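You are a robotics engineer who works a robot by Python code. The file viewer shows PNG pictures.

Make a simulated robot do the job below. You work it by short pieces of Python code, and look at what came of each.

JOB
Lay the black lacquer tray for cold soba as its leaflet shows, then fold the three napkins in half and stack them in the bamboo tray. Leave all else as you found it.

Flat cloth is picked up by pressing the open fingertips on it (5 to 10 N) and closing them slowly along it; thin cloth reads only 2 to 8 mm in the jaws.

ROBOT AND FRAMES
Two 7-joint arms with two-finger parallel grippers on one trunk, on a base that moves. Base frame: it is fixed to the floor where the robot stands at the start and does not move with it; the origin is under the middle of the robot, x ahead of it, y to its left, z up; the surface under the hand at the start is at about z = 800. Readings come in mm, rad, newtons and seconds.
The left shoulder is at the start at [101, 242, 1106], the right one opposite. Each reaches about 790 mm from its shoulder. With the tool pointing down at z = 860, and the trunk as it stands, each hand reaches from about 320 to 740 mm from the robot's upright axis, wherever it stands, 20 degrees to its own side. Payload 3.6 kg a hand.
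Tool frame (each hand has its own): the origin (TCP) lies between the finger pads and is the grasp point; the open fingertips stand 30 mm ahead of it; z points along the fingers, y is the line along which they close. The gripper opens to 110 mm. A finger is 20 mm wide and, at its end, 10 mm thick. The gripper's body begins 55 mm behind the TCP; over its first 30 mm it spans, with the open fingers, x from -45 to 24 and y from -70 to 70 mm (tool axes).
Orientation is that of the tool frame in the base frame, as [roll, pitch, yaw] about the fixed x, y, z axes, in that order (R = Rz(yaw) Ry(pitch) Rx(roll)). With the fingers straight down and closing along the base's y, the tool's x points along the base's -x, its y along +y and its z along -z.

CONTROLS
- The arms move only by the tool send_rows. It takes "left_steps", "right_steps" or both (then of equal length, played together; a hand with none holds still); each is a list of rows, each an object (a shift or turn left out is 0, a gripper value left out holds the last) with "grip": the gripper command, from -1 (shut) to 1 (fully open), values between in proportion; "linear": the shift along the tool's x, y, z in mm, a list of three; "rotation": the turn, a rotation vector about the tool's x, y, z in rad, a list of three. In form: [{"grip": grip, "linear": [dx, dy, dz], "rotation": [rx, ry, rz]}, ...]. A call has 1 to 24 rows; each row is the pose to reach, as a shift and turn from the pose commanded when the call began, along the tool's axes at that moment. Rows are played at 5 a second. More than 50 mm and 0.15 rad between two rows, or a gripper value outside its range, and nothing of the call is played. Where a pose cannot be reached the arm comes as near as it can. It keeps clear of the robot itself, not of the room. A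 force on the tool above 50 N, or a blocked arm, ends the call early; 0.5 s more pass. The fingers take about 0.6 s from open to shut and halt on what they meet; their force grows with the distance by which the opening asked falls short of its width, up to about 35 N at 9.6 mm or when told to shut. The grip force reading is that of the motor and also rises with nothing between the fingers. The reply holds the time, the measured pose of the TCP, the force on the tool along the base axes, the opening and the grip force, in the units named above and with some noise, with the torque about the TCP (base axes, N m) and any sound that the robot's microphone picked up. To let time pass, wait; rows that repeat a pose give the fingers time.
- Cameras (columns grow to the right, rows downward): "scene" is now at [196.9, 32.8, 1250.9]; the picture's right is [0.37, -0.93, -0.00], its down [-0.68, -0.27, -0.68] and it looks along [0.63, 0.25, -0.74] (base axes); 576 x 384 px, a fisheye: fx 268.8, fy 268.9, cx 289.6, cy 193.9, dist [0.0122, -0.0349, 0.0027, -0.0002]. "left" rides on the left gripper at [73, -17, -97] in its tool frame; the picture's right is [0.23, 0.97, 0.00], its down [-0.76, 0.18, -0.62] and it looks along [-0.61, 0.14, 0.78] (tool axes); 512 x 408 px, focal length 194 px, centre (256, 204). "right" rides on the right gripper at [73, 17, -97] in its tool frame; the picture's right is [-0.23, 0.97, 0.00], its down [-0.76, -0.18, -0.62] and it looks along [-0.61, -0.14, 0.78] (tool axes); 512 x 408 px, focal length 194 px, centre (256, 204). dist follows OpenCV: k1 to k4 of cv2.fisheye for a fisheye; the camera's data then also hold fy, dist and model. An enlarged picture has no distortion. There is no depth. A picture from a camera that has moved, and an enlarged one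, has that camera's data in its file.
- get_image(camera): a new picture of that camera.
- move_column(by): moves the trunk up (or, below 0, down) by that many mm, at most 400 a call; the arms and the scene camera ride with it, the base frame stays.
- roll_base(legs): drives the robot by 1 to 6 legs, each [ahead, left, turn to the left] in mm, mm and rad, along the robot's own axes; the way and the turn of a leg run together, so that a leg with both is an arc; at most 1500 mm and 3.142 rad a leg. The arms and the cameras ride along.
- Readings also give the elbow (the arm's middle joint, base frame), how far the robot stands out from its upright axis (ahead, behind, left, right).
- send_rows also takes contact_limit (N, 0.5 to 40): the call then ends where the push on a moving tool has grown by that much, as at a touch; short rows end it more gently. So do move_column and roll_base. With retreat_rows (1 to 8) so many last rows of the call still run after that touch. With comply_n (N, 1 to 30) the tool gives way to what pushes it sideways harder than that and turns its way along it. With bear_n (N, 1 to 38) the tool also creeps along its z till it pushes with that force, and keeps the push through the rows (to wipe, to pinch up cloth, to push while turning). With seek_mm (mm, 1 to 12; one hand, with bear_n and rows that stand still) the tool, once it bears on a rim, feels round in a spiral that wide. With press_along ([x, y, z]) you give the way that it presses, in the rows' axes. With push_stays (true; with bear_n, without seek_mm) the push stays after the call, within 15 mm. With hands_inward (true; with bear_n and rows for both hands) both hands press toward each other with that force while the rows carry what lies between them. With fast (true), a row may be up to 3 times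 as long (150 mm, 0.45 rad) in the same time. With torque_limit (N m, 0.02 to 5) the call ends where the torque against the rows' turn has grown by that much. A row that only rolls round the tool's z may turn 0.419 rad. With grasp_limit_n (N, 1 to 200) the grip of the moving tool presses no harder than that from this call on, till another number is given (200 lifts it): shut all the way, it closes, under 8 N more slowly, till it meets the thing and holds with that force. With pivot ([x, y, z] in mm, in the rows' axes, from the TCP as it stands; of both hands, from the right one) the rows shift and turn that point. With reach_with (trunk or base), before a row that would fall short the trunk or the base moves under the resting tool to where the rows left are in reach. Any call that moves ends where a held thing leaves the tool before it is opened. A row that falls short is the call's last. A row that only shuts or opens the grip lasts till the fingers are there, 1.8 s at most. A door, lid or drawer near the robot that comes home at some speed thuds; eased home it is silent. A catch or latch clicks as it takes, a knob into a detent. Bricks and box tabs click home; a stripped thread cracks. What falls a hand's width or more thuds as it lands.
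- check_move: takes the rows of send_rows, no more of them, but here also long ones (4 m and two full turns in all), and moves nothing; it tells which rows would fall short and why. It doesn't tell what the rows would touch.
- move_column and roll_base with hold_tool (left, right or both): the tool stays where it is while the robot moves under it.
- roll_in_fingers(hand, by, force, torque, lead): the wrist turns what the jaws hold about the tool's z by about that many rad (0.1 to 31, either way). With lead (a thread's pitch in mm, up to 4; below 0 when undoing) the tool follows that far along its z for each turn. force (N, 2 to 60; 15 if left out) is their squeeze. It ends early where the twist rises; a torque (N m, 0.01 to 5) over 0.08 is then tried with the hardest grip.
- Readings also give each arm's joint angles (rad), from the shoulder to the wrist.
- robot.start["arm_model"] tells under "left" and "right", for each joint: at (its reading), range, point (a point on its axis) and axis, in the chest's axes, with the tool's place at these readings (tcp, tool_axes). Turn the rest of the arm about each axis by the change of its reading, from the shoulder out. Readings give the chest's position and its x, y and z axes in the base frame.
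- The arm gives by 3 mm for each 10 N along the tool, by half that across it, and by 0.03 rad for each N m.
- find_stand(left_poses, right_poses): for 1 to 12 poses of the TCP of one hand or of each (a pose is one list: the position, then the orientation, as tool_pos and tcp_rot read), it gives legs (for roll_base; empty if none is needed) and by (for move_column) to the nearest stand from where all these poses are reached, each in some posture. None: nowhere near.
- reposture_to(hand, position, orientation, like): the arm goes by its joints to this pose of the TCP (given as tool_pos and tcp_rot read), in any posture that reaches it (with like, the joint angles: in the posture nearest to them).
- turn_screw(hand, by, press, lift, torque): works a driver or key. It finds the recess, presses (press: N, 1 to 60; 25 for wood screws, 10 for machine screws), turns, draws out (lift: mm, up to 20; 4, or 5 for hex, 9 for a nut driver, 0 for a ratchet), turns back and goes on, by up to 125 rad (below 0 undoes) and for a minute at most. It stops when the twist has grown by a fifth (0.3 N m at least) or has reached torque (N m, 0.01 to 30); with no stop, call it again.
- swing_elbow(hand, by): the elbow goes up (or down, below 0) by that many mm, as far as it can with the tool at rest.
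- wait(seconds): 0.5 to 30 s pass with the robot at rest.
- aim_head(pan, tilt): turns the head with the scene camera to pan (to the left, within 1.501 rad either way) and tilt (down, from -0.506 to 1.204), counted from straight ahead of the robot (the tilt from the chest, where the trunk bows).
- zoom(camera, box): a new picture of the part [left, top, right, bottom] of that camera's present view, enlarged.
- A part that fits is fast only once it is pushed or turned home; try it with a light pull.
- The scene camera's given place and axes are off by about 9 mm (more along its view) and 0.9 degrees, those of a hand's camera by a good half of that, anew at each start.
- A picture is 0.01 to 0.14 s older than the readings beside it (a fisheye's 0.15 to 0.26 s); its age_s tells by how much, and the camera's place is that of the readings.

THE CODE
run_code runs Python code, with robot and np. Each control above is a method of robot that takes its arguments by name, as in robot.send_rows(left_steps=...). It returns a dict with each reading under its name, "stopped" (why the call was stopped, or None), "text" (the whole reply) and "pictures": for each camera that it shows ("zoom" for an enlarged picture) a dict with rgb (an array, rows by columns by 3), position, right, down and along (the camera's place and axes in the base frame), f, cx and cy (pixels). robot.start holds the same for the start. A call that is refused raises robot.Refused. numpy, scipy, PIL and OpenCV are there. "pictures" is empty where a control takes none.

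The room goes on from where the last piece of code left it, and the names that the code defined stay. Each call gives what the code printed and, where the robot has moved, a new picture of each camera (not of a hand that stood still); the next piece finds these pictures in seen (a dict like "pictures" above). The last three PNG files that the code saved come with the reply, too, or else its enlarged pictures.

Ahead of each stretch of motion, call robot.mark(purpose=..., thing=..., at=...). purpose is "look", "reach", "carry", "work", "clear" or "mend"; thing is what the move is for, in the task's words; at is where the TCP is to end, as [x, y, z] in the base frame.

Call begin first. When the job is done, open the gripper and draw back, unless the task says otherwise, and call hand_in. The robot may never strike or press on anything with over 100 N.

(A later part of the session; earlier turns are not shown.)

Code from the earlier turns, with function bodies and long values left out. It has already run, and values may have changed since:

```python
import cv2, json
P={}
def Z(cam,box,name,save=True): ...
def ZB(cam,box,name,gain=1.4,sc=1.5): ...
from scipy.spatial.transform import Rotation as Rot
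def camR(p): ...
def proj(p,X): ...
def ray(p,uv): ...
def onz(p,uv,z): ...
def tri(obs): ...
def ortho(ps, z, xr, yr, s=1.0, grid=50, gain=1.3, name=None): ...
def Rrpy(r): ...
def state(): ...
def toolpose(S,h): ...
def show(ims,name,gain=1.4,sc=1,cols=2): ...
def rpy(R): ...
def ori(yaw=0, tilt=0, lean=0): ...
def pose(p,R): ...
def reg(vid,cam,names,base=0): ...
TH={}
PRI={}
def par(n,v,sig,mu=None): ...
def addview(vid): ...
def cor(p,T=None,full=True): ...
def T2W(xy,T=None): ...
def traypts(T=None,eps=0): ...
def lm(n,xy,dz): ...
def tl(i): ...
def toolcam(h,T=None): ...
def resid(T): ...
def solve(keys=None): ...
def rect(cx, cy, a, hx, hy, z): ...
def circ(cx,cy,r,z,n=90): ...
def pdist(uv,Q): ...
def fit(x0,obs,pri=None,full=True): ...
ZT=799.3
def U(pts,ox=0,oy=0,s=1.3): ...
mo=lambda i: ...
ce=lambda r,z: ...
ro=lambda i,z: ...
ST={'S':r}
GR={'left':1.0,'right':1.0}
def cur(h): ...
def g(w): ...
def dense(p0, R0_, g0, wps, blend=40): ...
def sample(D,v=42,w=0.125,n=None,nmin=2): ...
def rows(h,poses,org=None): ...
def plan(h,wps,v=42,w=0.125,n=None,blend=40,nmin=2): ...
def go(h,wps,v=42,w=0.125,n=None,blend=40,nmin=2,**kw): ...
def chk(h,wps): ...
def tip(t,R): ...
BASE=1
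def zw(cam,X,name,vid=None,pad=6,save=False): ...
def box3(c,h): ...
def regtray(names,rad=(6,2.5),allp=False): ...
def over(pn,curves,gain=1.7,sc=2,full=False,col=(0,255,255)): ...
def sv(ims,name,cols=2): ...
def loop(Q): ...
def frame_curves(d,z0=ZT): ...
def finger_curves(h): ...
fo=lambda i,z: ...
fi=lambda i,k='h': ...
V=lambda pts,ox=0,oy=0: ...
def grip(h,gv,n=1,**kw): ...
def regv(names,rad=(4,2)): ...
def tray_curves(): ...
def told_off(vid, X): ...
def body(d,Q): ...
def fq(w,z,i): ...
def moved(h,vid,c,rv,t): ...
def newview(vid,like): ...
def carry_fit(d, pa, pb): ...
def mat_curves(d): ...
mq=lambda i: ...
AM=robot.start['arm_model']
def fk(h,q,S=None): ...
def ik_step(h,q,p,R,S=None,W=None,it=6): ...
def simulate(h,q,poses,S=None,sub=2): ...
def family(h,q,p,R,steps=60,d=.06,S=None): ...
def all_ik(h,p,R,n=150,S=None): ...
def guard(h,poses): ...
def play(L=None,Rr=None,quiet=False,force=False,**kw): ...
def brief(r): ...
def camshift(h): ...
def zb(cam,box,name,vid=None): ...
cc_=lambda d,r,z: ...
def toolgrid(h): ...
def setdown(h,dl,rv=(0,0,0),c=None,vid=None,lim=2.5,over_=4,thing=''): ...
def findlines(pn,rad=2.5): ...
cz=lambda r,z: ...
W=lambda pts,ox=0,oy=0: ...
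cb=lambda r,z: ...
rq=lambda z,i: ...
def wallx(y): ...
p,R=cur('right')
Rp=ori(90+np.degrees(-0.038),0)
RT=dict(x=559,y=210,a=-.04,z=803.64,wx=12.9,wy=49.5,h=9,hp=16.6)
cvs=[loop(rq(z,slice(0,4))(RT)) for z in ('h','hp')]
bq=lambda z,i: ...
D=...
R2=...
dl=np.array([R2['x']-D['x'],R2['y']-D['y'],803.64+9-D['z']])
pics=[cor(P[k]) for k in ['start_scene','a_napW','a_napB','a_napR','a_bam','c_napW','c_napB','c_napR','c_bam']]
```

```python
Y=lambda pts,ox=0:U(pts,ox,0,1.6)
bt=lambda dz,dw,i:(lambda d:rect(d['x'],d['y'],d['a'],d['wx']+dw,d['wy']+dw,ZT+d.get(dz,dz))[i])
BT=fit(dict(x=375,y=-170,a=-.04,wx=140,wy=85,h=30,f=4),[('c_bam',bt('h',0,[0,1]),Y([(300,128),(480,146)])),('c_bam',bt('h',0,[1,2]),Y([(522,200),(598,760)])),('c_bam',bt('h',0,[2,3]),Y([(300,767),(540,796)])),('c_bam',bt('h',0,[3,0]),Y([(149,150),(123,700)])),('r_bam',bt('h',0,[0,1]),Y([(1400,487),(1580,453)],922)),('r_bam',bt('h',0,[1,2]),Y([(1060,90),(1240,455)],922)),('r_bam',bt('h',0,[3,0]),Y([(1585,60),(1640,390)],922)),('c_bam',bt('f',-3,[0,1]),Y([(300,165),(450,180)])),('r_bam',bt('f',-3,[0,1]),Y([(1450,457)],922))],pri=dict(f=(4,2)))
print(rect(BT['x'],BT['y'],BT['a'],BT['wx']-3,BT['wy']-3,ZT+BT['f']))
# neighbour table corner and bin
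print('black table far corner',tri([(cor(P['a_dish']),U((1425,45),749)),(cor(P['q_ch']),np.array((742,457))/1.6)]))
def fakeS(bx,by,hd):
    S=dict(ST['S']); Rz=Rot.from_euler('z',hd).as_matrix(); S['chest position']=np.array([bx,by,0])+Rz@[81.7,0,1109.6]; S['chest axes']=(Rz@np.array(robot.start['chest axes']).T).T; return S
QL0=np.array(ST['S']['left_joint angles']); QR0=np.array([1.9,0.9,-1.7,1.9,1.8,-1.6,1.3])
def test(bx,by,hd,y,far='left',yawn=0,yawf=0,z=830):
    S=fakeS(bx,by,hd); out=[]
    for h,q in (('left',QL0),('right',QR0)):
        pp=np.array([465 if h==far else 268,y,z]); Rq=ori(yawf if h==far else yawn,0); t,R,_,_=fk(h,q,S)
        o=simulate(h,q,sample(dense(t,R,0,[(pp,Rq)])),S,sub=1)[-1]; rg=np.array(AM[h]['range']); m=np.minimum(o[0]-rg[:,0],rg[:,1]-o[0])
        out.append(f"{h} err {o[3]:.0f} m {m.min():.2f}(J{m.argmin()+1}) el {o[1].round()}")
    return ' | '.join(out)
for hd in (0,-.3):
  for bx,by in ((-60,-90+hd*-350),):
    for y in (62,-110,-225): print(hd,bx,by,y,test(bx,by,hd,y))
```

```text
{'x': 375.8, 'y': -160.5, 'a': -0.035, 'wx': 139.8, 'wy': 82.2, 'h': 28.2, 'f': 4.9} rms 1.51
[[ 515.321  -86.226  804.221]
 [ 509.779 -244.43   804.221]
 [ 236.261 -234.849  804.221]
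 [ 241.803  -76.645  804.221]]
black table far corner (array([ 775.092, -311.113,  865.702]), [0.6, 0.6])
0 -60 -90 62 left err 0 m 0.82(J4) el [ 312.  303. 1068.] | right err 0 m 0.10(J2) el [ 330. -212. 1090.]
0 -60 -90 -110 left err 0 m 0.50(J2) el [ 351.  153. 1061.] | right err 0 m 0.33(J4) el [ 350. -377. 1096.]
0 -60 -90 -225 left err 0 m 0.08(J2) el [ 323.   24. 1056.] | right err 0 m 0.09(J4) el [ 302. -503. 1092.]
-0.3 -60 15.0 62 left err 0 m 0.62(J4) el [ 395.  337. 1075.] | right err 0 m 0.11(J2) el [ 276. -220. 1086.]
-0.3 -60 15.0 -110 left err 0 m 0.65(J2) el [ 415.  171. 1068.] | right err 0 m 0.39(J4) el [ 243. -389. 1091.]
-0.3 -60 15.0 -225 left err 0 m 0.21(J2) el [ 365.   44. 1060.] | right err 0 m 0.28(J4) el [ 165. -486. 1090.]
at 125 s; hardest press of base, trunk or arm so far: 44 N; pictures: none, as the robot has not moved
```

```python
def relchk(stand,seq):
    bx,by,hd=stand; c=np.array(ST['S']['chest position']); h0=ST['S']['robot x, y, heading'][2]; b0=np.array([c[0]-81.7*np.cos(h0),c[1]-81.7*np.sin(h0),0]); Q=Rot.from_euler('z',h0-hd).as_matrix()
    L=[(Q@(np.array(a)-[bx,by,0])+b0,Q@Ra,0.) for a,Ra,b,Rb in seq]; Rr=[(Q@(np.array(b)-[bx,by,0])+b0,Q@Rb,0.) for a,Ra,b,Rb in seq]
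    print(stand,robot.check_move(left_steps=rows('left',L),right_steps=rows('right',Rr))['text'])
Rn=ori(-2.5,0); Rl=ori(-2,0,10); print(Rl[:,2])
seq=[([470,300,980],Rn,[320,-50,980],Rn),([453,57,880],Rn,[259,67,880],Rn),([453,57,830],Rn,[259,67,830],Rn),([453,57,990],Rn,[259,67,990],Rn),([473,-100,960],Rn,[279,-95,960],Rn),([473,-212,838],Rl,[279,-205,838],Rl),([473,-215,950],Rn,[279,-210,950],Rn)]
for st in [(-90,30,-.3),(-70,30,-.3),(-50,30,-.3),(-70,70,-.4),(-90,-20,-.2)]:
    relchk(st,seq)
    for y in (62,-210): print('   ',y,test(*st,y))
zb('scene',[440,80,576,216],'u_bin','S'); sv([over('u_bin',[],sc=1.3),over('c_scene',[],sc=1.6)],'v1')
```

```text
[ 0.006  0.174 -0.985]
(-90, 30, -0.3) left hand would fall short: row 6, 7 (row 6: joint 2 at its end (1 is at the shoulder); short by 25.0 mm and 0.035 rad; another posture of the arm reaches the last pose; with reach_with the robot looks for a place from which the rows are in reach)
    62 left err 0 m 0.77(J4) el [ 373.  331. 1074.] | right err 0 m 0.16(J2) el [ 247. -219. 1085.]
    -210 left err 0 m 0.12(J2) el [ 319.   37. 1059.] | right err 0 m 0.39(J4) el [ 145. -462. 1091.]
(-70, 30, -0.3) left hand would fall short: row 6 (row 6: joint 2 at its end (1 is at the shoulder); short by 11.0 mm and 0.017 rad; another posture of the arm reaches the last pose; with reach_with the robot looks for a place from which the rows are in reach)
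    62 left err 0 m 0.69(J4) el [ 391.  336. 1075.] | right err 0 m 0.16(J2) el [ 267. -220. 1086.]
    -210 left err 0 m 0.19(J2) el [ 351.   53. 1060.] | right err 0 m 0.32(J4) el [ 158. -468. 1091.]
(-50, 30, -0.3) left hand would fall short: row 6 (row 6: the arm would meet the other arm; short by 58.0 mm and 0.07 rad; another posture of the arm reaches the last pose; with reach_with the robot looks for a place from which the rows are in reach)
right hand would fall short: row 2, 3, 4, 5, 6 (row 2: the arm would meet the robot's body; short by 29.0 mm and 0.0 rad; another posture of the arm reaches the last pose; with reach_with the robot looks for a place from which the rows are in reach)
    62 left err 0 m 0.61(J4) el [ 409.  341. 1075.] | right err 0 m 0.15(J2) el [ 287. -219. 1088.]
    -210 left err 0 m 0.22(J2) el [ 378.   63. 1061.] | right err 0 m 0.24(J4) el [ 172. -474. 1090.]
(-70, 70, -0.4) left hand would fall short: row 6 (row 6: joint 2 at its end (1 is at the shoulder); short by 16.0 mm and 0.017 rad; another posture of the arm reaches the last pose; with reach_with the robot looks for a place from which the rows are in reach)
    62 left err 0 m 0.66(J4) el [ 416.  342. 1076.] | right err 0 m 0.18(J2) el [ 240. -219. 1085.]
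    -210 left err 0 m 0.20(J2) el [ 355.   54. 1061.] | right err 0 m 0.42(J4) el [ 113. -445. 1089.]
(-90, -20, -0.2) left hand would fall short: row 6 (row 6: joint 2 at its end (1 is at the shoulder); short by 12.0 mm and 0.017 rad; another posture of the arm reaches the last pose; with reach_with the robot looks for a place from which the rows are in reach)
    62 left err 0 m 0.81(J4) el [ 343.  319. 1072.] | right err 0 m 0.11(J2) el [ 268. -220. 1085.]
    -210 left err 0 m 0.17(J2) el [ 323.   39. 1059.] | right err 0 m 0.32(J4) el [ 198. -481. 1092.]
at 125 s; hardest press of base, trunk or arm so far: 44 N; pictures: scene, v1.png
```

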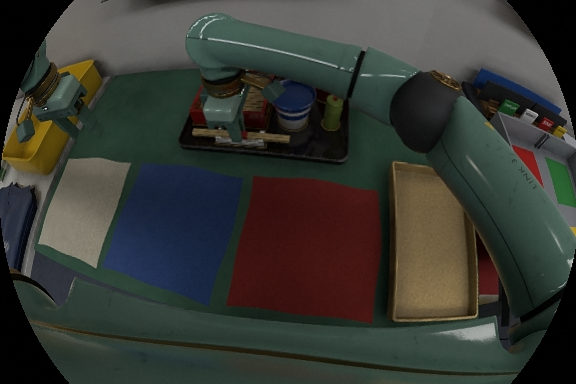

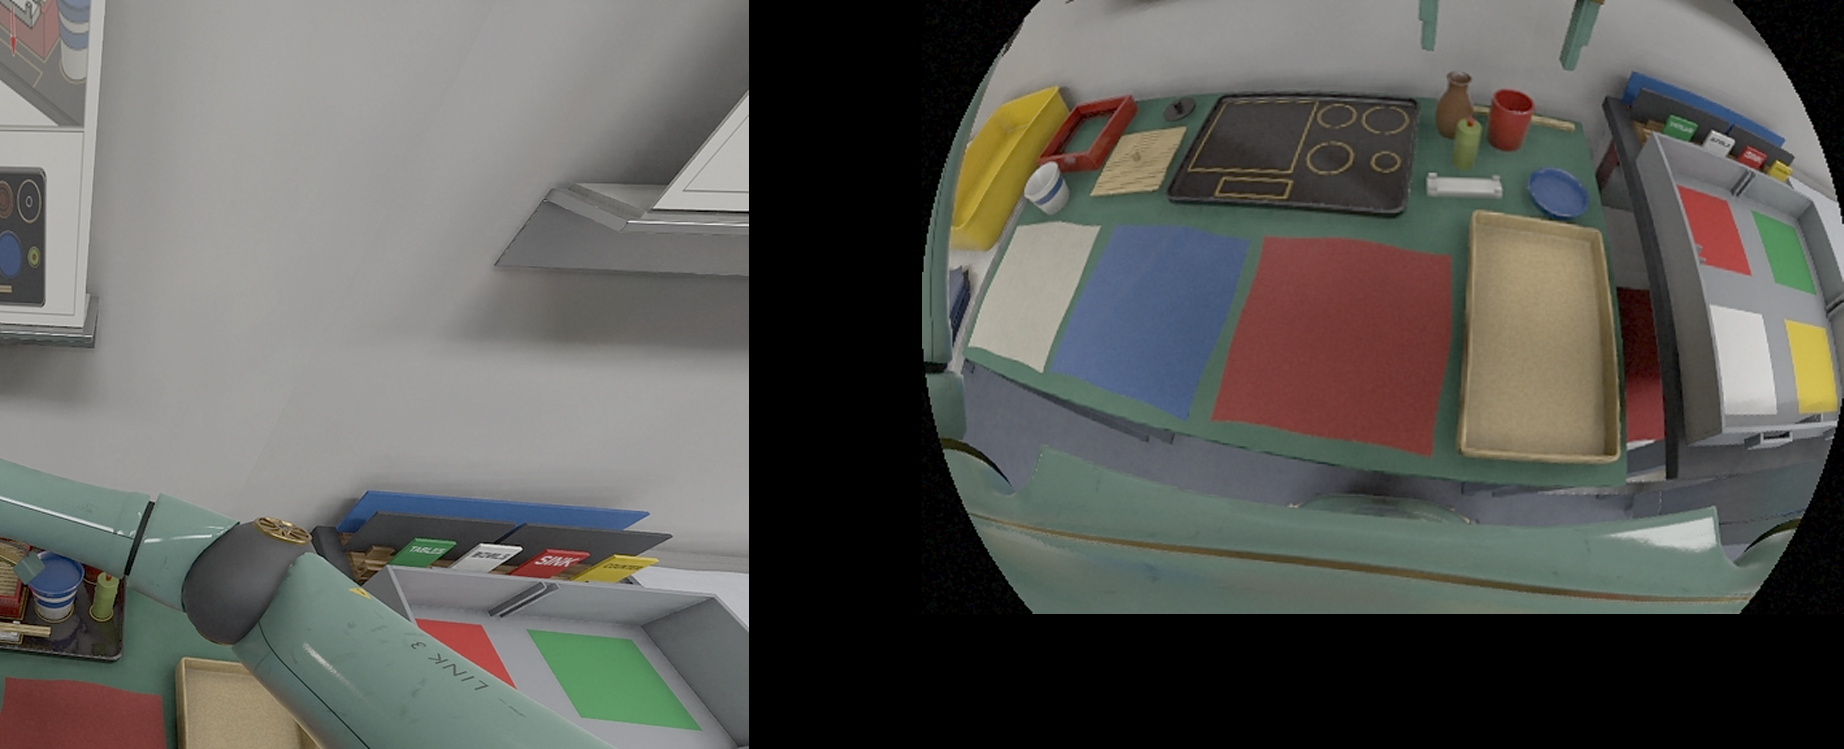

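```python
X,e=tri([(cor(P['u_bin']),np.array((391,566))/1.3),(cor(P['c_scene']),np.array((1653-922,133))/1.6)]); print('bin',X,e,onz(cor(P['c_scene']),np.array((1722-922,433))/1.6,X[2]))
print('black table near corner',onz(cor(P['c_scene']),np.array((1672-922,472))/1.6,866))
for st in [(-75,5,-.3),(-75,40,-.4),(-75,80,-.5),(-85,50,-.45)]:
    relchk(st,seq)
    for y in (62,-240): print('   ',y,test(*st,y))
```

```text
bin [ 602.814 -306.464  937.136] [1.4, 1.4] [ 235.171 -290.401  937.136]
black table near corner [ 211.611 -281.7    866.   ]
(-75, 5, -0.3) every row is in reach
    62 left err 0 m 0.66(J4) el [ 378.  332. 1076.] | right err 0 m 0.08(J2) el [ 260. -220. 1084.]
    -240 left err 0 m 0.14(J2) el [ 338.   17. 1059.] | right err 0 m 0.33(J4) el [ 151. -495. 1091.]
(-75, 40, -0.4) every row is in reach
    62 left err 0 m 0.62(J4) el [ 402.  338. 1078.] | right err 0 m 0.08(J2) el [ 236. -219. 1082.]
    -240 left err 0 m 0.19(J2) el [ 347.   21. 1060.] | right err 0 m 0.44(J4) el [ 110. -473. 1089.]
(-75, 80, -0.5) every row is in reach
    62 left err 0 m 0.59(J4) el [ 425.  342. 1080.] | right err 0 m 0.10(J2) el [ 208. -215. 1081.]
    -240 left err 0 m 0.19(J2) el [ 343.   19. 1061.] | right err 0 m 0.56(J4) el [  70. -441. 1087.]
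(-85, 50, -0.45) every row is in reach
    62 left err 0 m 0.62(J4) el [ 401.  338. 1079.] | right err 0 m 0.06(J2) el [ 213. -216. 1080.]
    -240 left err 0 m 0.23(J2) el [ 344.   20. 1061.] | right err 0 m 0.53(J4) el [  91. -459. 1088.]
at 125 s; hardest press of base, trunk or arm so far: 44 N; pictures: scene
```

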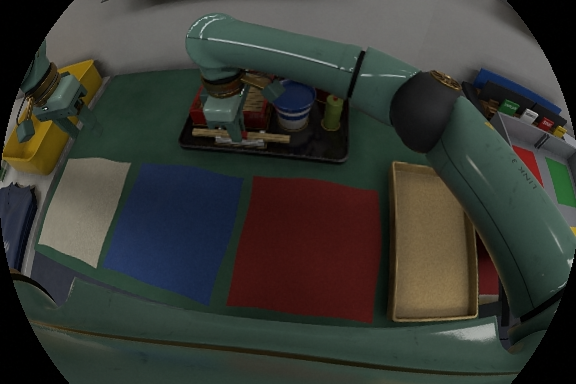

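```python
def basepose():
    c=np.array(ST['S']['chest position']); ax=np.array(ST['S']['chest axes'])[1]; h0=np.arctan2(-ax[0],ax[1]); return np.array([c[0]-81.7*np.cos(h0),c[1]-81.7*np.sin(h0),h0])
def ride(p,R,a,b):
    Q=Rot.from_euler('z',b[2]-a[2]).as_matrix(); return Q@(np.array(p,float)-[a[0],a[1],0])+[b[0],b[1],0],Q@R
STAND=np.array([-75,48,-.4]); b=basepose(); print(b)
Rn=ori(-2.8,0); pf_,Rf_=ride([451,55,935],Rn,STAND,b); pn_,Rn_=ride([258,65,935],Rn,STAND,b); print(pf_,pn_)
p,R=cur('right')
robot.mark(purpose="clear",thing="chopsticks",at=pn_.round().tolist())
r=play(Rr=[(p+[0,0,-1],R,-1),(p+[0,0,-1],R,g(18)),(p+[0,0,-1],R,g(22))],quiet=True)
p,R=cur('right')
qR=plan('right',[(p+[-2,0,60],R,g(22)),([440,200,935],ori(55,0),g(34)),(pn_,Rn_,g(36))],v=36,blend=30)
qL=plan('left',[([530,440,960],ori(10,2),g(45)),(pf_,Rf_,g(36))],n=9)
qL=[(cur('left')[0],cur('left')[1],GR['left'])]*(len(qR)-6)+qL
zw('scene',box3([559,210,820],[25,110,20]),'v_ch','S')
print(robot.check_move(left_steps=rows('left',qL),right_steps=rows('right',qR+[qR[-1]]*3))['text'])
r=play(qL,qR)
```

```text
[59.1   90.992  0.   ]
[540.831 302.321 935.   ] [359.179 236.356 935.   ]
  guard right: elbow z 1034 ik err 0.0 joint margin 0.18 wrist-shelf 152 body-wall 173
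every row is in reach
  guard left: elbow z 1117 ik err 0.0 joint margin 0.33 wrist-shelf 165 body-wall 197
  guard right: elbow z 1042 ik err 0.0 joint margin 0.12 wrist-shelf 148 body-wall 173
t 129.5 stopped: None
  left [540.4 301.8 935.2] z [-0.002 -0.001 -1.   ] y [-0.341  0.94  -0.   ] F [0.2, 0.1, -0.2] T [-0.02, 0.04, 0.0] w 38.2 gf 0.1 elbow [ 387.  547. 1132.]
  right [359.6 235.8 935.3] z [-0.001 -0.002 -1.   ] y [-0.348  0.937 -0.002] F [0.3, -0.1, 0.1] T [0.01, 0.04, 0.01] w 33.9 gf 0.1 elbow [ 445.  -37. 1170.]
at 130 s; hardest press of base, trunk or arm so far: 44 N; pictures: scene, right, left, 349_zoom.png
```

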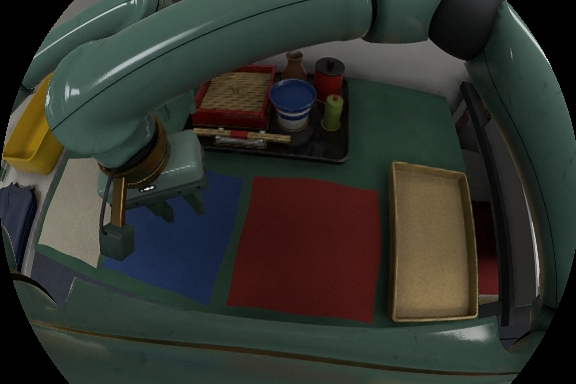

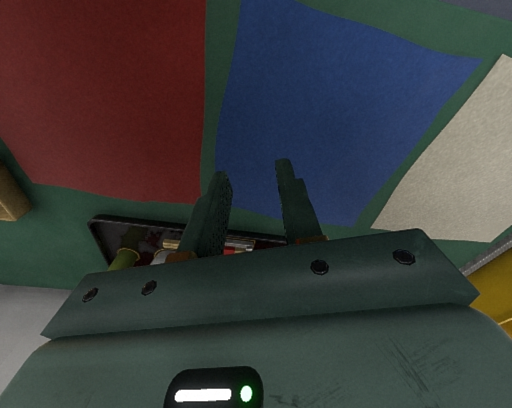

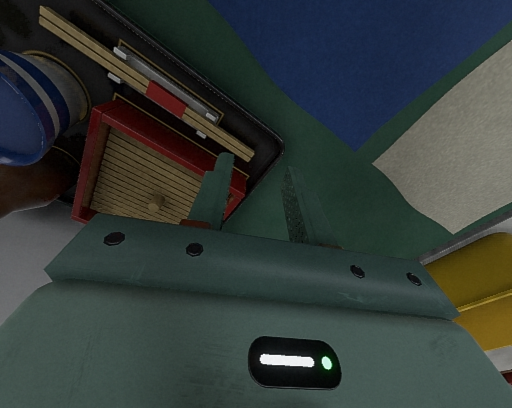

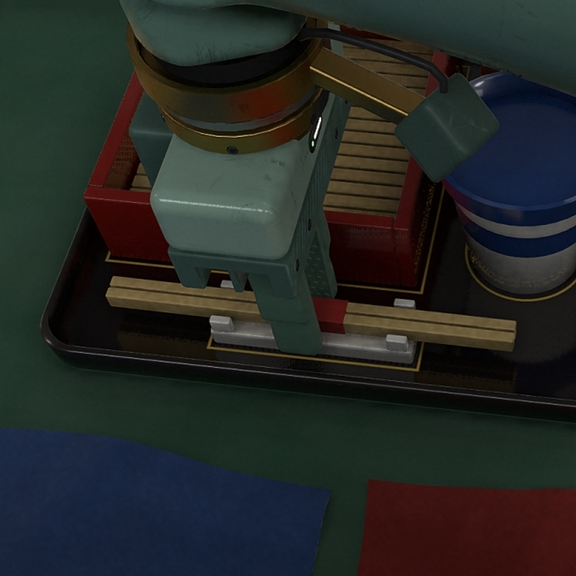

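```python
zw('scene',box3([650,165,840],[115,165,50]),'w_all','S'); zb('left',[0,0,290,231],'l16_t','L16'); zw('scene',box3([712,41,880],[35,35,25]),'w_lid','S')
sv([over('w_all',[],sc=1.8)],'v1'); sv([over('l16_t',[],sc=1.5),over('w_lid',[],sc=1.3,gain=2.2)],'v2')
# lid and rim heights from the stored side views
W2=lambda pts,ox=0,oy=0:U(pts,ox,oy,1.2)
Dp=fit(dict(x=712,y=42,z=878,r=30.7),[('i_lid',cz('r',0),W([(1112,560),(1240,648),(1300,636),(1170,632)],864)),('l10_lid',cz('r',0),W([(430,38),(595,160),(300,75),(530,65)])),('r7_lid',cz('r',0),W2([(226,1065),(430,938),(476,958),(320,975)],0,691))])
Dl=fit(dict(x=712,y=42,z=883,r=31.6,t=-4.5),[('k_lid',cz('r',0),W2([(971,398),(1177,410),(1075,333)],768)),('k_lid',cz('r','t'),W2([(1075,483)],768)),('r8_lid',cz('r',0),W2([(275,1107),(492,972),(400,1066)],0,691)),('r8_lid',cz('r','t'),W2([(222,1072),(320,976),(440,943)],0,691))])
```

```text
{'x': 711.1, 'y': 41.2, 'z': 879.0, 'r': 31.0} rms 1.49
{'x': 713.2, 'y': 41.7, 'z': 882.6, 'r': 32.0, 't': -2.9} rms 1.08
at 130 s; hardest press of base, trunk or arm so far: 44 N; pictures: v1.png, v2.png
```

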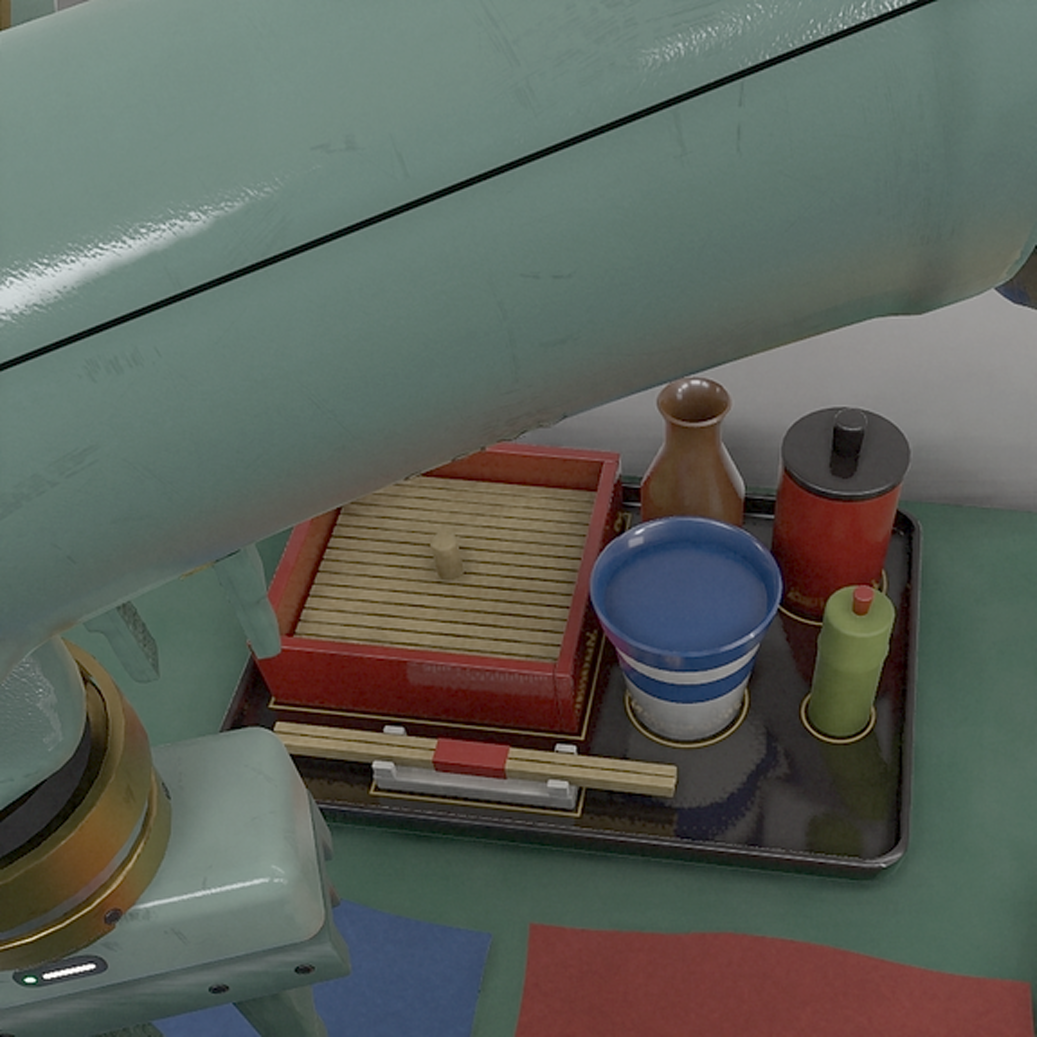

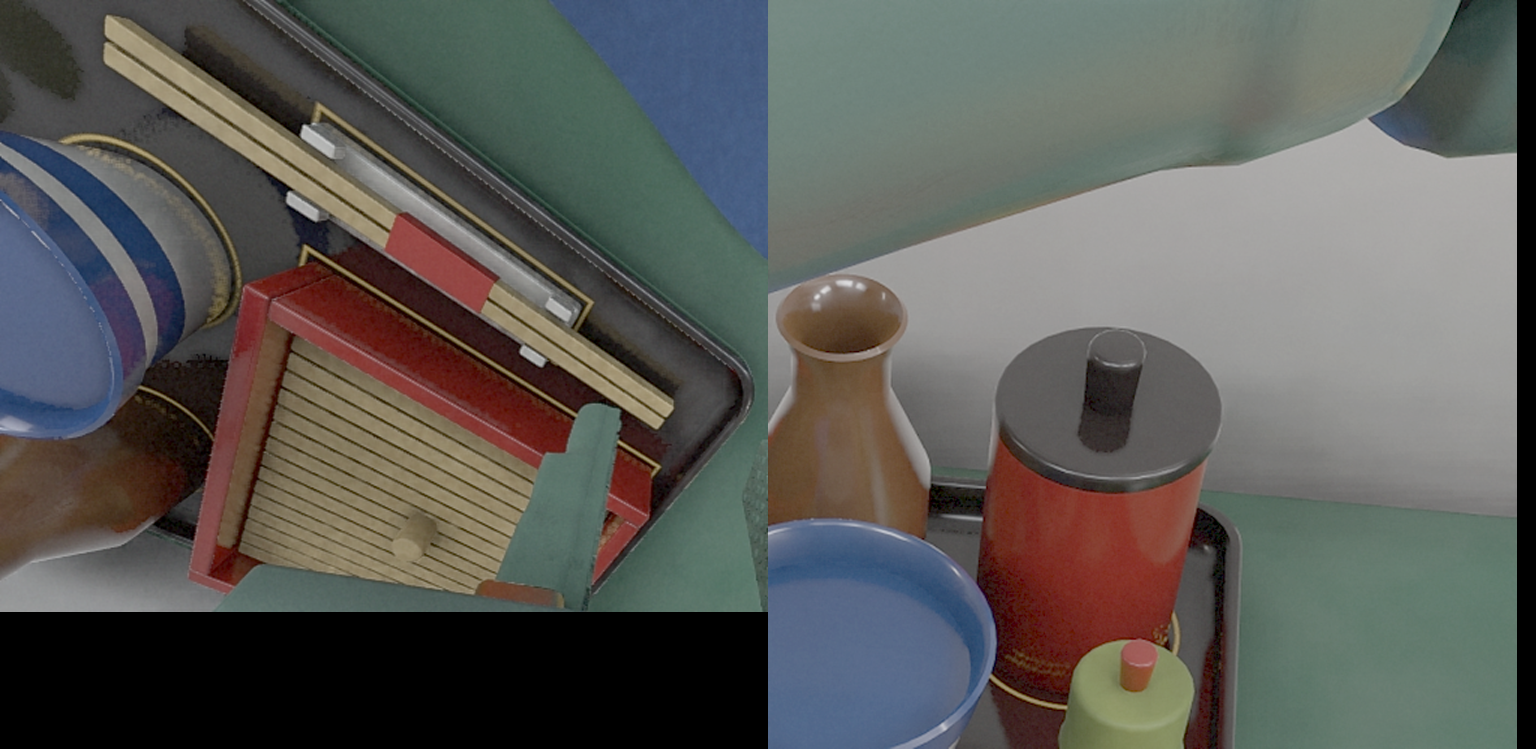

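```python
def drive(T):
    global BASE
    b=basepose(); th=T[2]-b[2]; d=Rot.from_euler('z',-b[2]-th/2).as_matrix()[:2,:2]@(np.array(T[:2])-b[:2])/np.sinc(th/2/np.pi)
    r=robot.roll_base(legs=[[float(d[0]),float(d[1]),float(th)]]); brief(r); print('base',basepose(),r['robot x, y, heading'])
    BASE+=1; par('base%d'%BASE,TH['base%d'%(BASE-1)],[6,6,.01]); return r
robot.mark(purpose="reach",thing="red napkin",at=[451,55,935])
r=drive(STAND)
```

```text
t 131.4 stopped: None
  left [449.7  52.8 935.7] z [-0.002 -0.001 -1.   ] y [ 0.058  0.998 -0.002] F [0.0, 0.2, -0.1] T [-0.03, 0.01, 0.01] w 38.2 gf 0.2 elbow [ 404.  339. 1132.]
  right [256.8  62.7 935.5] z [-0.002 -0.001 -1.   ] y [ 0.049  0.999 -0.002] F [0.2, -0.3, -0.1] T [0.04, 0.03, 0.01] w 33.9 gf 0.0 elbow [ 228. -221. 1170.]
base [-76.227  47.406  -0.404] [-77.7, 45.7, -0.408]
at 131 s; hardest press of base, trunk or arm so far: 44 N; pictures: scene, right, left
```

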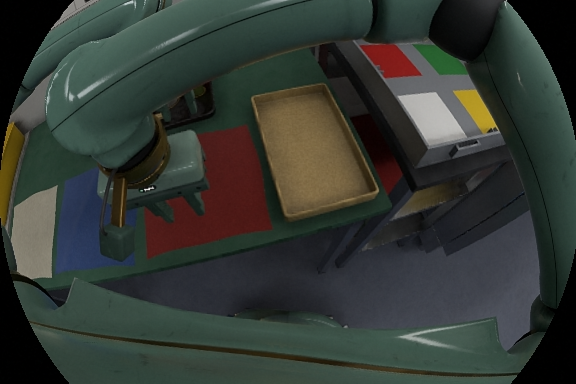

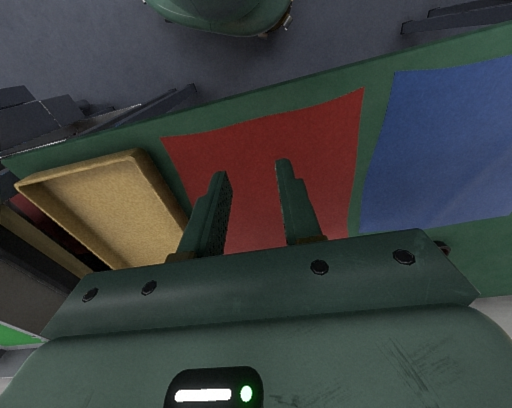

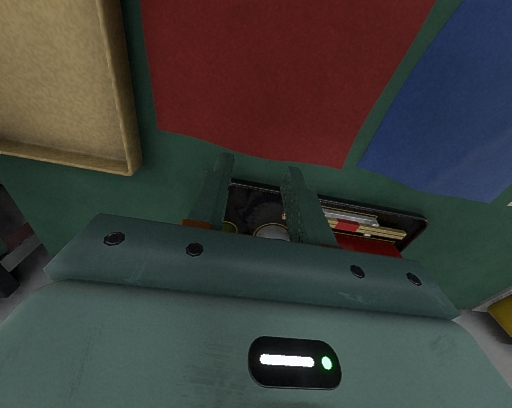

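```python
ZTOLD={'left':804.8,'right':797.5}
def handortho(h,tag,xr,yr,z=None,s=2.5,grid=25):
    ps=[zb(h,[0,0,512,408],tag+'a'),zb(h,[0,0,300,239],tag+'b'),zb(h,[212,0,512,239],tag+'c'),zb(h,[106,20,406,259],tag+'d')]
    return ortho([cor(p,full=False) for p in ps],(z or ZTOLD[h])+1,xr,yr,s=s,grid=grid,gain=1.6)
def napmask(im,col):
    f=im.astype(float); r,g_,b=f[...,0],f[...,1],f[...,2]
    return {'R':(r>1.25*g_)&(r>1.2*b)&(g_<1.2*b),'B':(b>1.15*g_)&(b>1.3*r),'W':(r>.93*g_)&(r>b)&(b>.75*r)&(r>90)}[col]
def midline(h,tag,col,yc,xs,xr):
    yr=(yc-160,yc+160); s=2.5; im=handortho(h,tag,xr,yr,grid=0); m=napmask(im,col).astype(np.uint8); m=cv2.morphologyEx(m,cv2.MORPH_OPEN,np.ones((3,3)))>0; out=[]
    for x in xs:
        c=np.where(m[int((xr[1]-x)*s)])[0]
        if len(c): a,b=yr[1]-c[0]/s,yr[1]-(c[-1]+1)/s; out.append((x,a,b,(a+b)/2,a-b))
    print(h,'x,left,right,mid,width\n',np.round(out,1))
    ed=[]
    for y in (yc-90,yc-45,yc,yc+45,yc+90):
        c=np.where(m[:,int((yr[1]-y)*s)])[0]
        if len(c): ed.append(round(xr[1]-(c[0] if h=='left' else c[-1]+1)/s,1))
    print('  edge x at yc-90..yc+90',ed)
    return im
a=midline('left','l17','R',56,[400,430,450,460],(370,520)); b=midline('right','r22','R',66,[250,260,280,310],(200,350))
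sv([a,b],'v1',cols=1)
```

```text
left x,left,right,mid,width
 [[400.  172.4 -60.4  56.  232.8]
 [430.  169.6 -59.6  55.  229.2]
 [450.  169.6 -59.6  55.  229.2]
 [460.  170.  -59.6  55.2 229.6]]
  edge x at yc-90..yc+90 [np.float64(470.0), np.float64(476.8), np.float64(483.2), np.float64(482.0), np.float64(481.2)]
right x,left,right,mid,width
 [[250.  184.  -49.2  67.4 233.2]
 [260.  182.8 -49.6  66.6 232.4]
 [280.  181.6 -51.2  65.2 232.8]
 [310.  180.4 -55.2  62.6 235.6]]
  edge x at yc-90..yc+90 [np.float64(239.2), np.float64(244.0), np.float64(244.8), np.float64(248.0), np.float64(248.0)]
at 131 s; hardest press of base, trunk or arm so far: 44 N; pictures: v1.png
```

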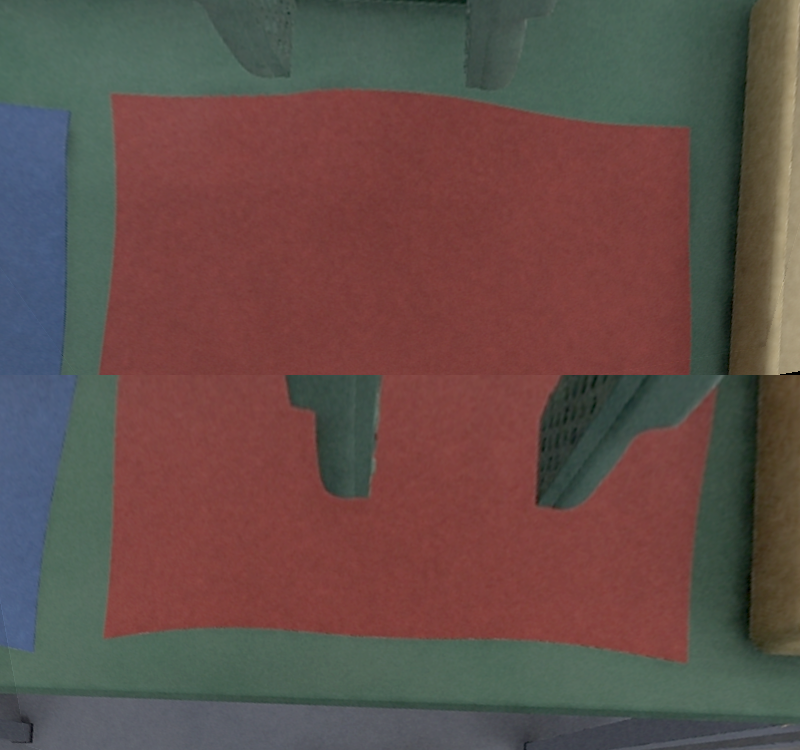

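```python
def both(wl,wr,v=42,w=.125,blend=30,n=None,nmin=2):
    n=n or max(len(plan('left',wl,v,w,None,blend,nmin)),len(plan('right',wr,v,w,None,blend,nmin)))
    return plan('left',wl,v,w,n,blend),plan('right',wr,v,w,n,blend)
def press(pf,pn,name):
    a=np.degrees(np.arctan2(pf[1]-pn[1],pf[0]-pn[0])); Rn=ori(a,0)
    tf=np.array([*pf,ZTOLD['left']+30+5]); tn=np.array([*pn,ZTOLD['right']+30+5])
    robot.mark(purpose="reach",thing=name,at=(tf-[0,0,5]).round().tolist())
    qL,qR=both([(tf+[0,0,40],Rn,g(38)),(tf,Rn,g(38))],[(tn+[0,0,40],Rn,g(38)),(tn,Rn,g(38))],v=30,blend=20)
    r=play(qL,qR)
    if r['stopped']: return r
    r=robot.send_rows(left_steps=[dict(grip=g(38))]*7,right_steps=[dict(grip=g(38))]*7,bear_n=7); brief(r); return r
r=press((460,55.2),(267,66.4),"red napkin")
```

```text
guard left: elbow z 1078 ik err 0.0 joint margin 0.56 wrist-shelf 241 body-wall 290
  guard right: elbow z 1098 ik err 0.0 joint margin 0.08 wrist-shelf 433 body-wall 483
t 133.7 stopped: None
  left [460.5  55.5 839.6] z [-0.004 -0.003 -1.   ] y [ 0.056  0.998 -0.004] F [0.2, 0.1, -0.2] T [-0.01, 0.03, 0.0] w 38.2 gf 0.1 elbow [ 405.  336. 1079.]
  right [267.   66.2 832.5] z [-0.004 -0.001 -1.   ] y [ 0.056  0.998 -0.002] F [0.2, -0.3, 0.4] T [0.04, 0.02, 0.0] w 37.1 gf 0.1 elbow [ 235. -211. 1099.]
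t 135.4 stopped: None
  left [460.5  55.1 835.5] z [ 0.002 -0.004 -1.   ] y [ 0.056  0.998 -0.004] F [1.3, 0.9, 5.4] T [0.03, -0.05, 0.0] w 38.2 gf 0.2 elbow [ 405.  335. 1076.]
  right [266.7  66.5 829.1] z [-0.004 -0.005 -1.   ] y [ 0.056  0.998 -0.006] F [-0.2, -0.8, 7.6] T [-0.1, 0.09, -0.01] w 37.1 gf 0.5 elbow [ 235. -209. 1097.]
at 135 s; hardest press of base, trunk or arm so far: 44 N; pictures: scene, right, left
```

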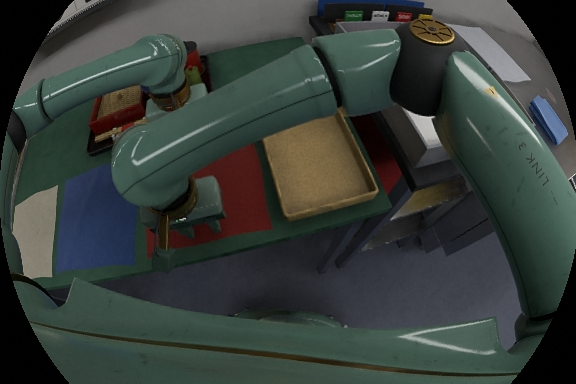

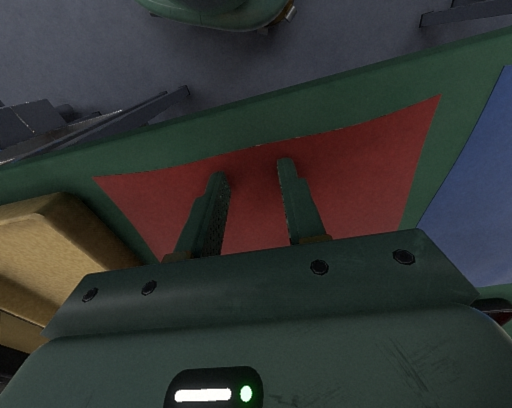

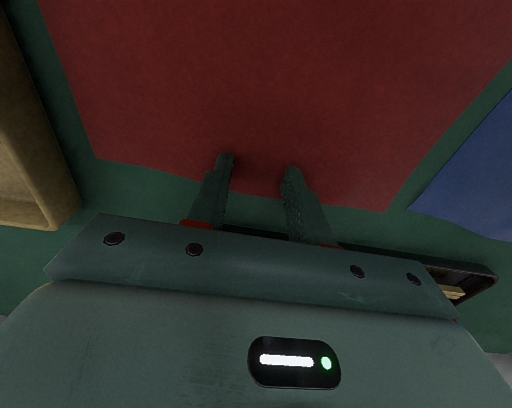

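```python
def pinch(name):
    robot.mark(purpose="work",thing=name,at=cur('left')[0].round().tolist())
    st=[dict(grip=g(w)) for w in (38,34,30,26,22,18,14,10,6,2,0,0,0)]
    r=robot.send_rows(left_steps=st,right_steps=st,bear_n=7,grasp_limit_n=200); GR['left']=GR['right']=-1; brief(r); return r
def look(tag):
    a=zb('left',[60,20,452,332],tag+'l'); b=zb('right',[60,20,452,332],tag+'r'); sv([over(tag+'l',[],sc=1.5),over(tag+'r',[],sc=1.5)],'v1')
r=pinch("red napkin"); look('n1')
```

```text
t 141.2 stopped: None
  left [459.7  54.3 835.5] z [ 0.002 -0.002 -1.   ] y [ 0.056  0.998 -0.002] F [-1.6, -0.4, 7.4] T [-0.01, 0.08, 0.02] w 2.0 gf 33.2 elbow [ 406.  335. 1076.]
  right [266.8  65.6 829. ] z [ 0.003  0.    -1.   ] y [0.054 0.999 0.001] F [2.2, -0.7, 6.4] T [-0.09, 0.01, 0.0] w 2.0 gf 35.2 elbow [ 235. -211. 1097.]
at 141 s; hardest press of base, trunk or arm so far: 44 N; pictures: scene, right, left, v1.png
```

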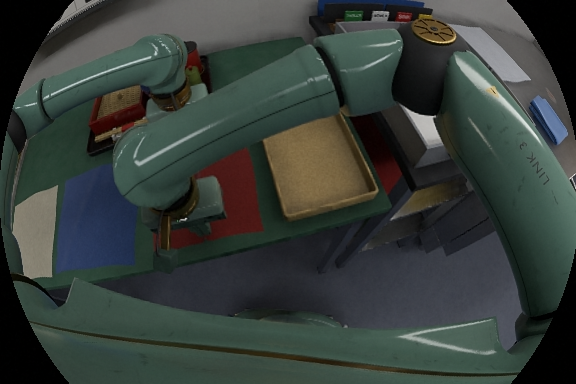

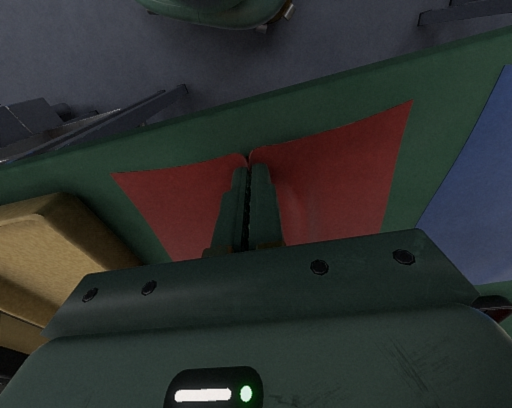

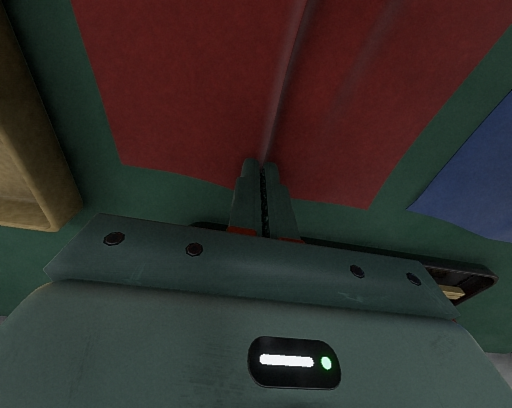

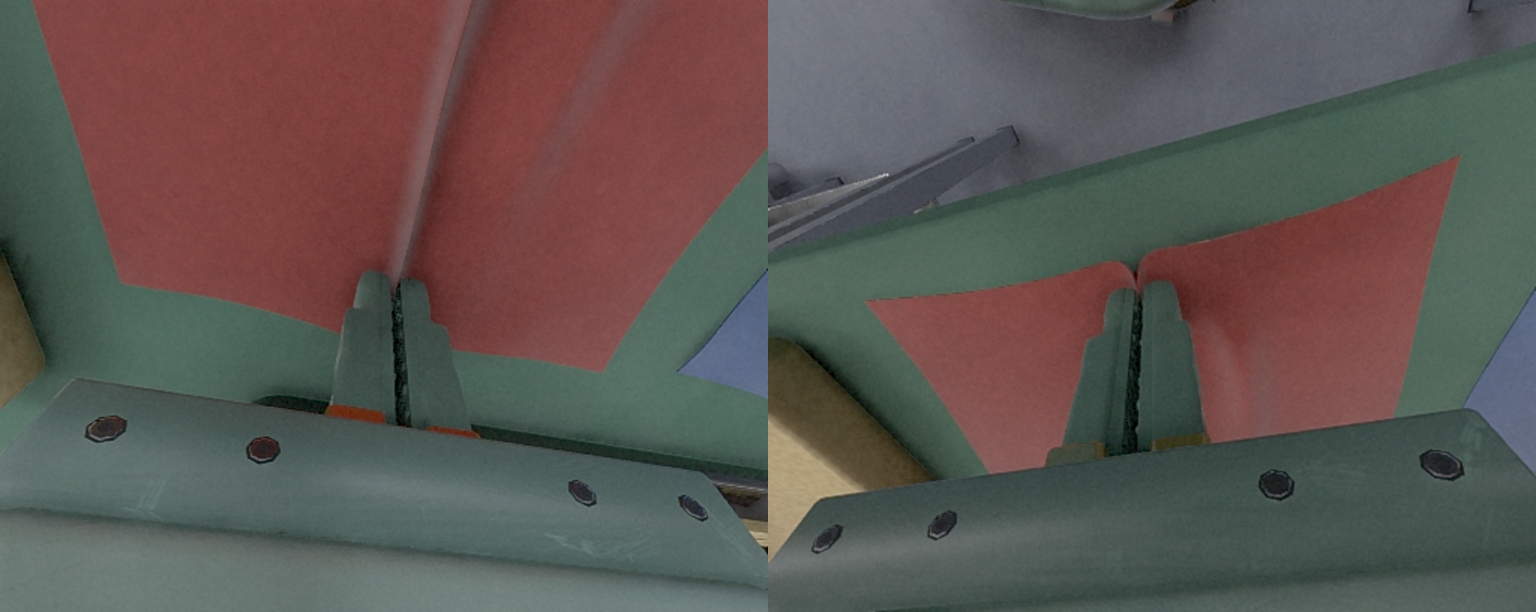

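```python
a=midline('left','l18','R',56,[400,430,450,460],(370,520)); b=midline('right','r23','R',66,[250,260,280,310],(200,350))
pl_,Rl_=cur('left'); pr_,Rr2=cur('right')
robot.mark(purpose="work",thing="red napkin",at=(pl_+[0,-20,118]).round().tolist())
qL,qR=both([(pl_+[0,0,80],Rl_),(pl_+[3,-25,118],Rl_)],[(pr_+[0,0,80],Rr2),(pr_+[3,-25,118],Rr2)],v=20,blend=25)
r=play(qL,qR); look('n2')
zw('scene',box3([360,35,860],[130,60,70]),'n2s'); sv([over('n2s',[],sc=1.6)],'v2')
```

```text
left x,left,right,mid,width
 [[400.  155.2 -46.4  54.4 201.6]
 [430.  152.4 -45.2  53.6 197.6]
 [450.  152.  -44.8  53.6 196.8]
 [460.  152.4 -44.4  54.  196.8]]
  edge x at yc-90..yc+90 [np.float64(469.6), np.float64(472.8), np.float64(452.0), np.float64(478.4), np.float64(479.2)]
right x,left,right,mid,width
 [[250.  168.4 -34.4  67.  202.8]
 [260.  167.6 -35.2  66.2 202.8]
 [280.  166.  -36.8  64.6 202.8]
 [310.  165.2 -41.2  62.  206.4]]
  edge x at yc-90..yc+90 [np.float64(236.8), np.float64(244.0), np.float64(254.8), np.float64(247.2), np.float64(244.4)]
  guard left: elbow z 1081 ik err 0.0 joint margin 0.57 wrist-shelf 240 body-wall 286
  guard right: elbow z 1102 ik err 0.0 joint margin 0.08 wrist-shelf 430 body-wall 480
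t 143.3 stopped: None
  left [462.9  29.8 950.2] z [ 0.     0.004 -1.   ] y [0.056 0.998 0.004] F [-2.4, 0.1, -0.4] T [0.0, 0.12, -0.01] w 2.0 gf 33.3 elbow [ 412.  314. 1142.]
  right [270.5  41.3 944.2] z [ 0.003  0.003 -1.   ] y [0.055 0.999 0.004] F [2.7, -0.3, -0.1] T [0.0, -0.07, -0.01] w 2.0 gf 35.1 elbow [ 226. -243. 1175.]
at 144 s; hardest press of base, trunk or arm so far: 44 N; pictures: scene, right, left, v1.png, v2.png
```

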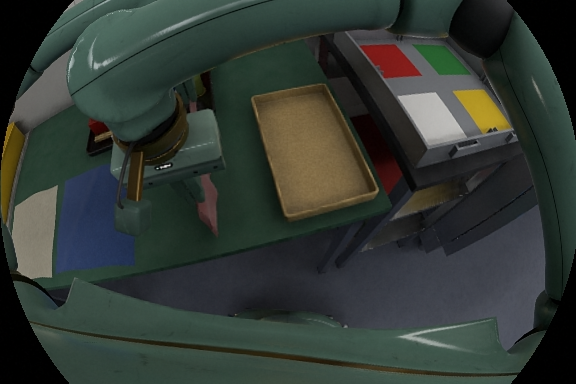

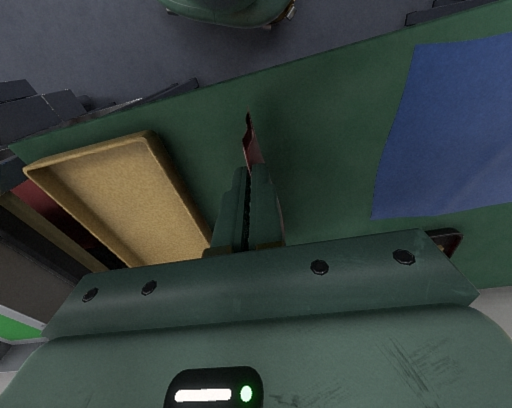

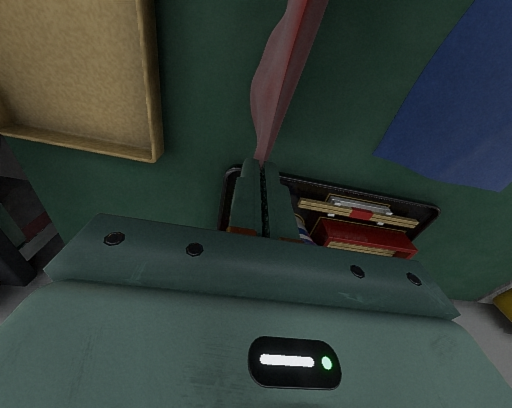

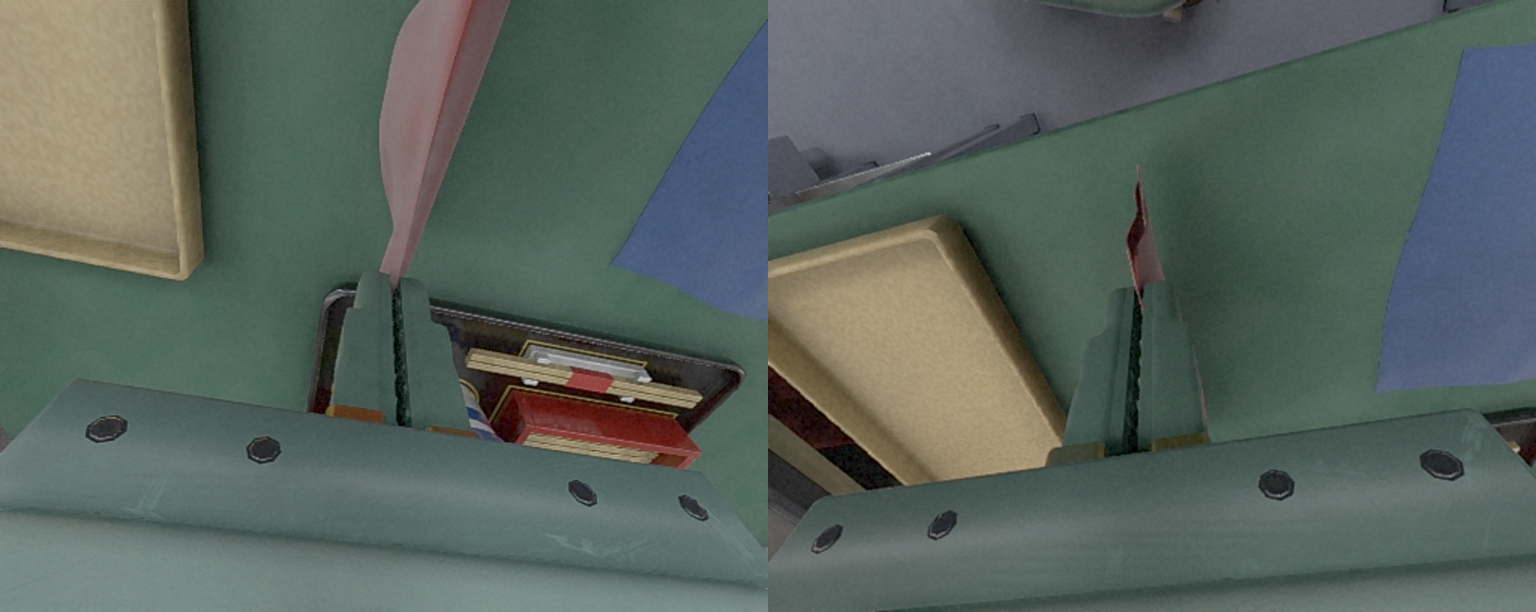

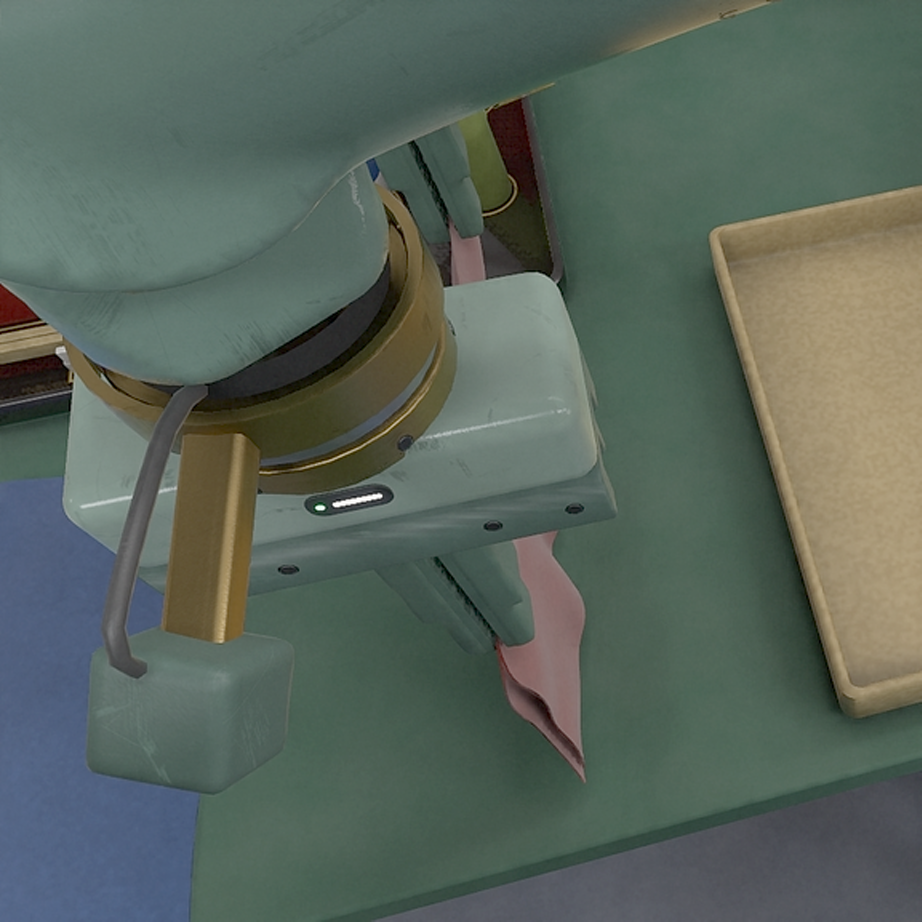

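```python
X,e=tri([(cor(P['n2r'],full=False),np.array((1138-768,167))/1.5),(cor(P['n2s'],full=False),np.array((585,782))/1.6)]); print('near bottom corner',X,e,'tips',cur('right')[0][2]-30)
def btc(z0): return [loop(rect(BT['x'],BT['y'],BT['a'],BT['wx'],BT['wy'],z0+BT['h'])),loop(rect(BT['x'],BT['y'],BT['a'],BT['wx']-3,BT['wy']-3,z0+BT['f']))]
zb('left',[0,0,260,207],'l19'); zb('right',[0,90,260,297],'r24'); zw('scene',box3([376,-160,815],[145,88,15]),'x_bt')
sv([over('l19',btc(ZTOLD['left']),sc=1.5),over('r24',btc(ZTOLD['right']),sc=1.5),over('x_bt',btc(ZT),sc=1.3)],'v1')
```

```text
near bottom corner [242.516  44.945 810.731] [0.8, 0.8] tips 914.2
at 144 s; hardest press of base, trunk or arm so far: 44 N; pictures: v1.png
```

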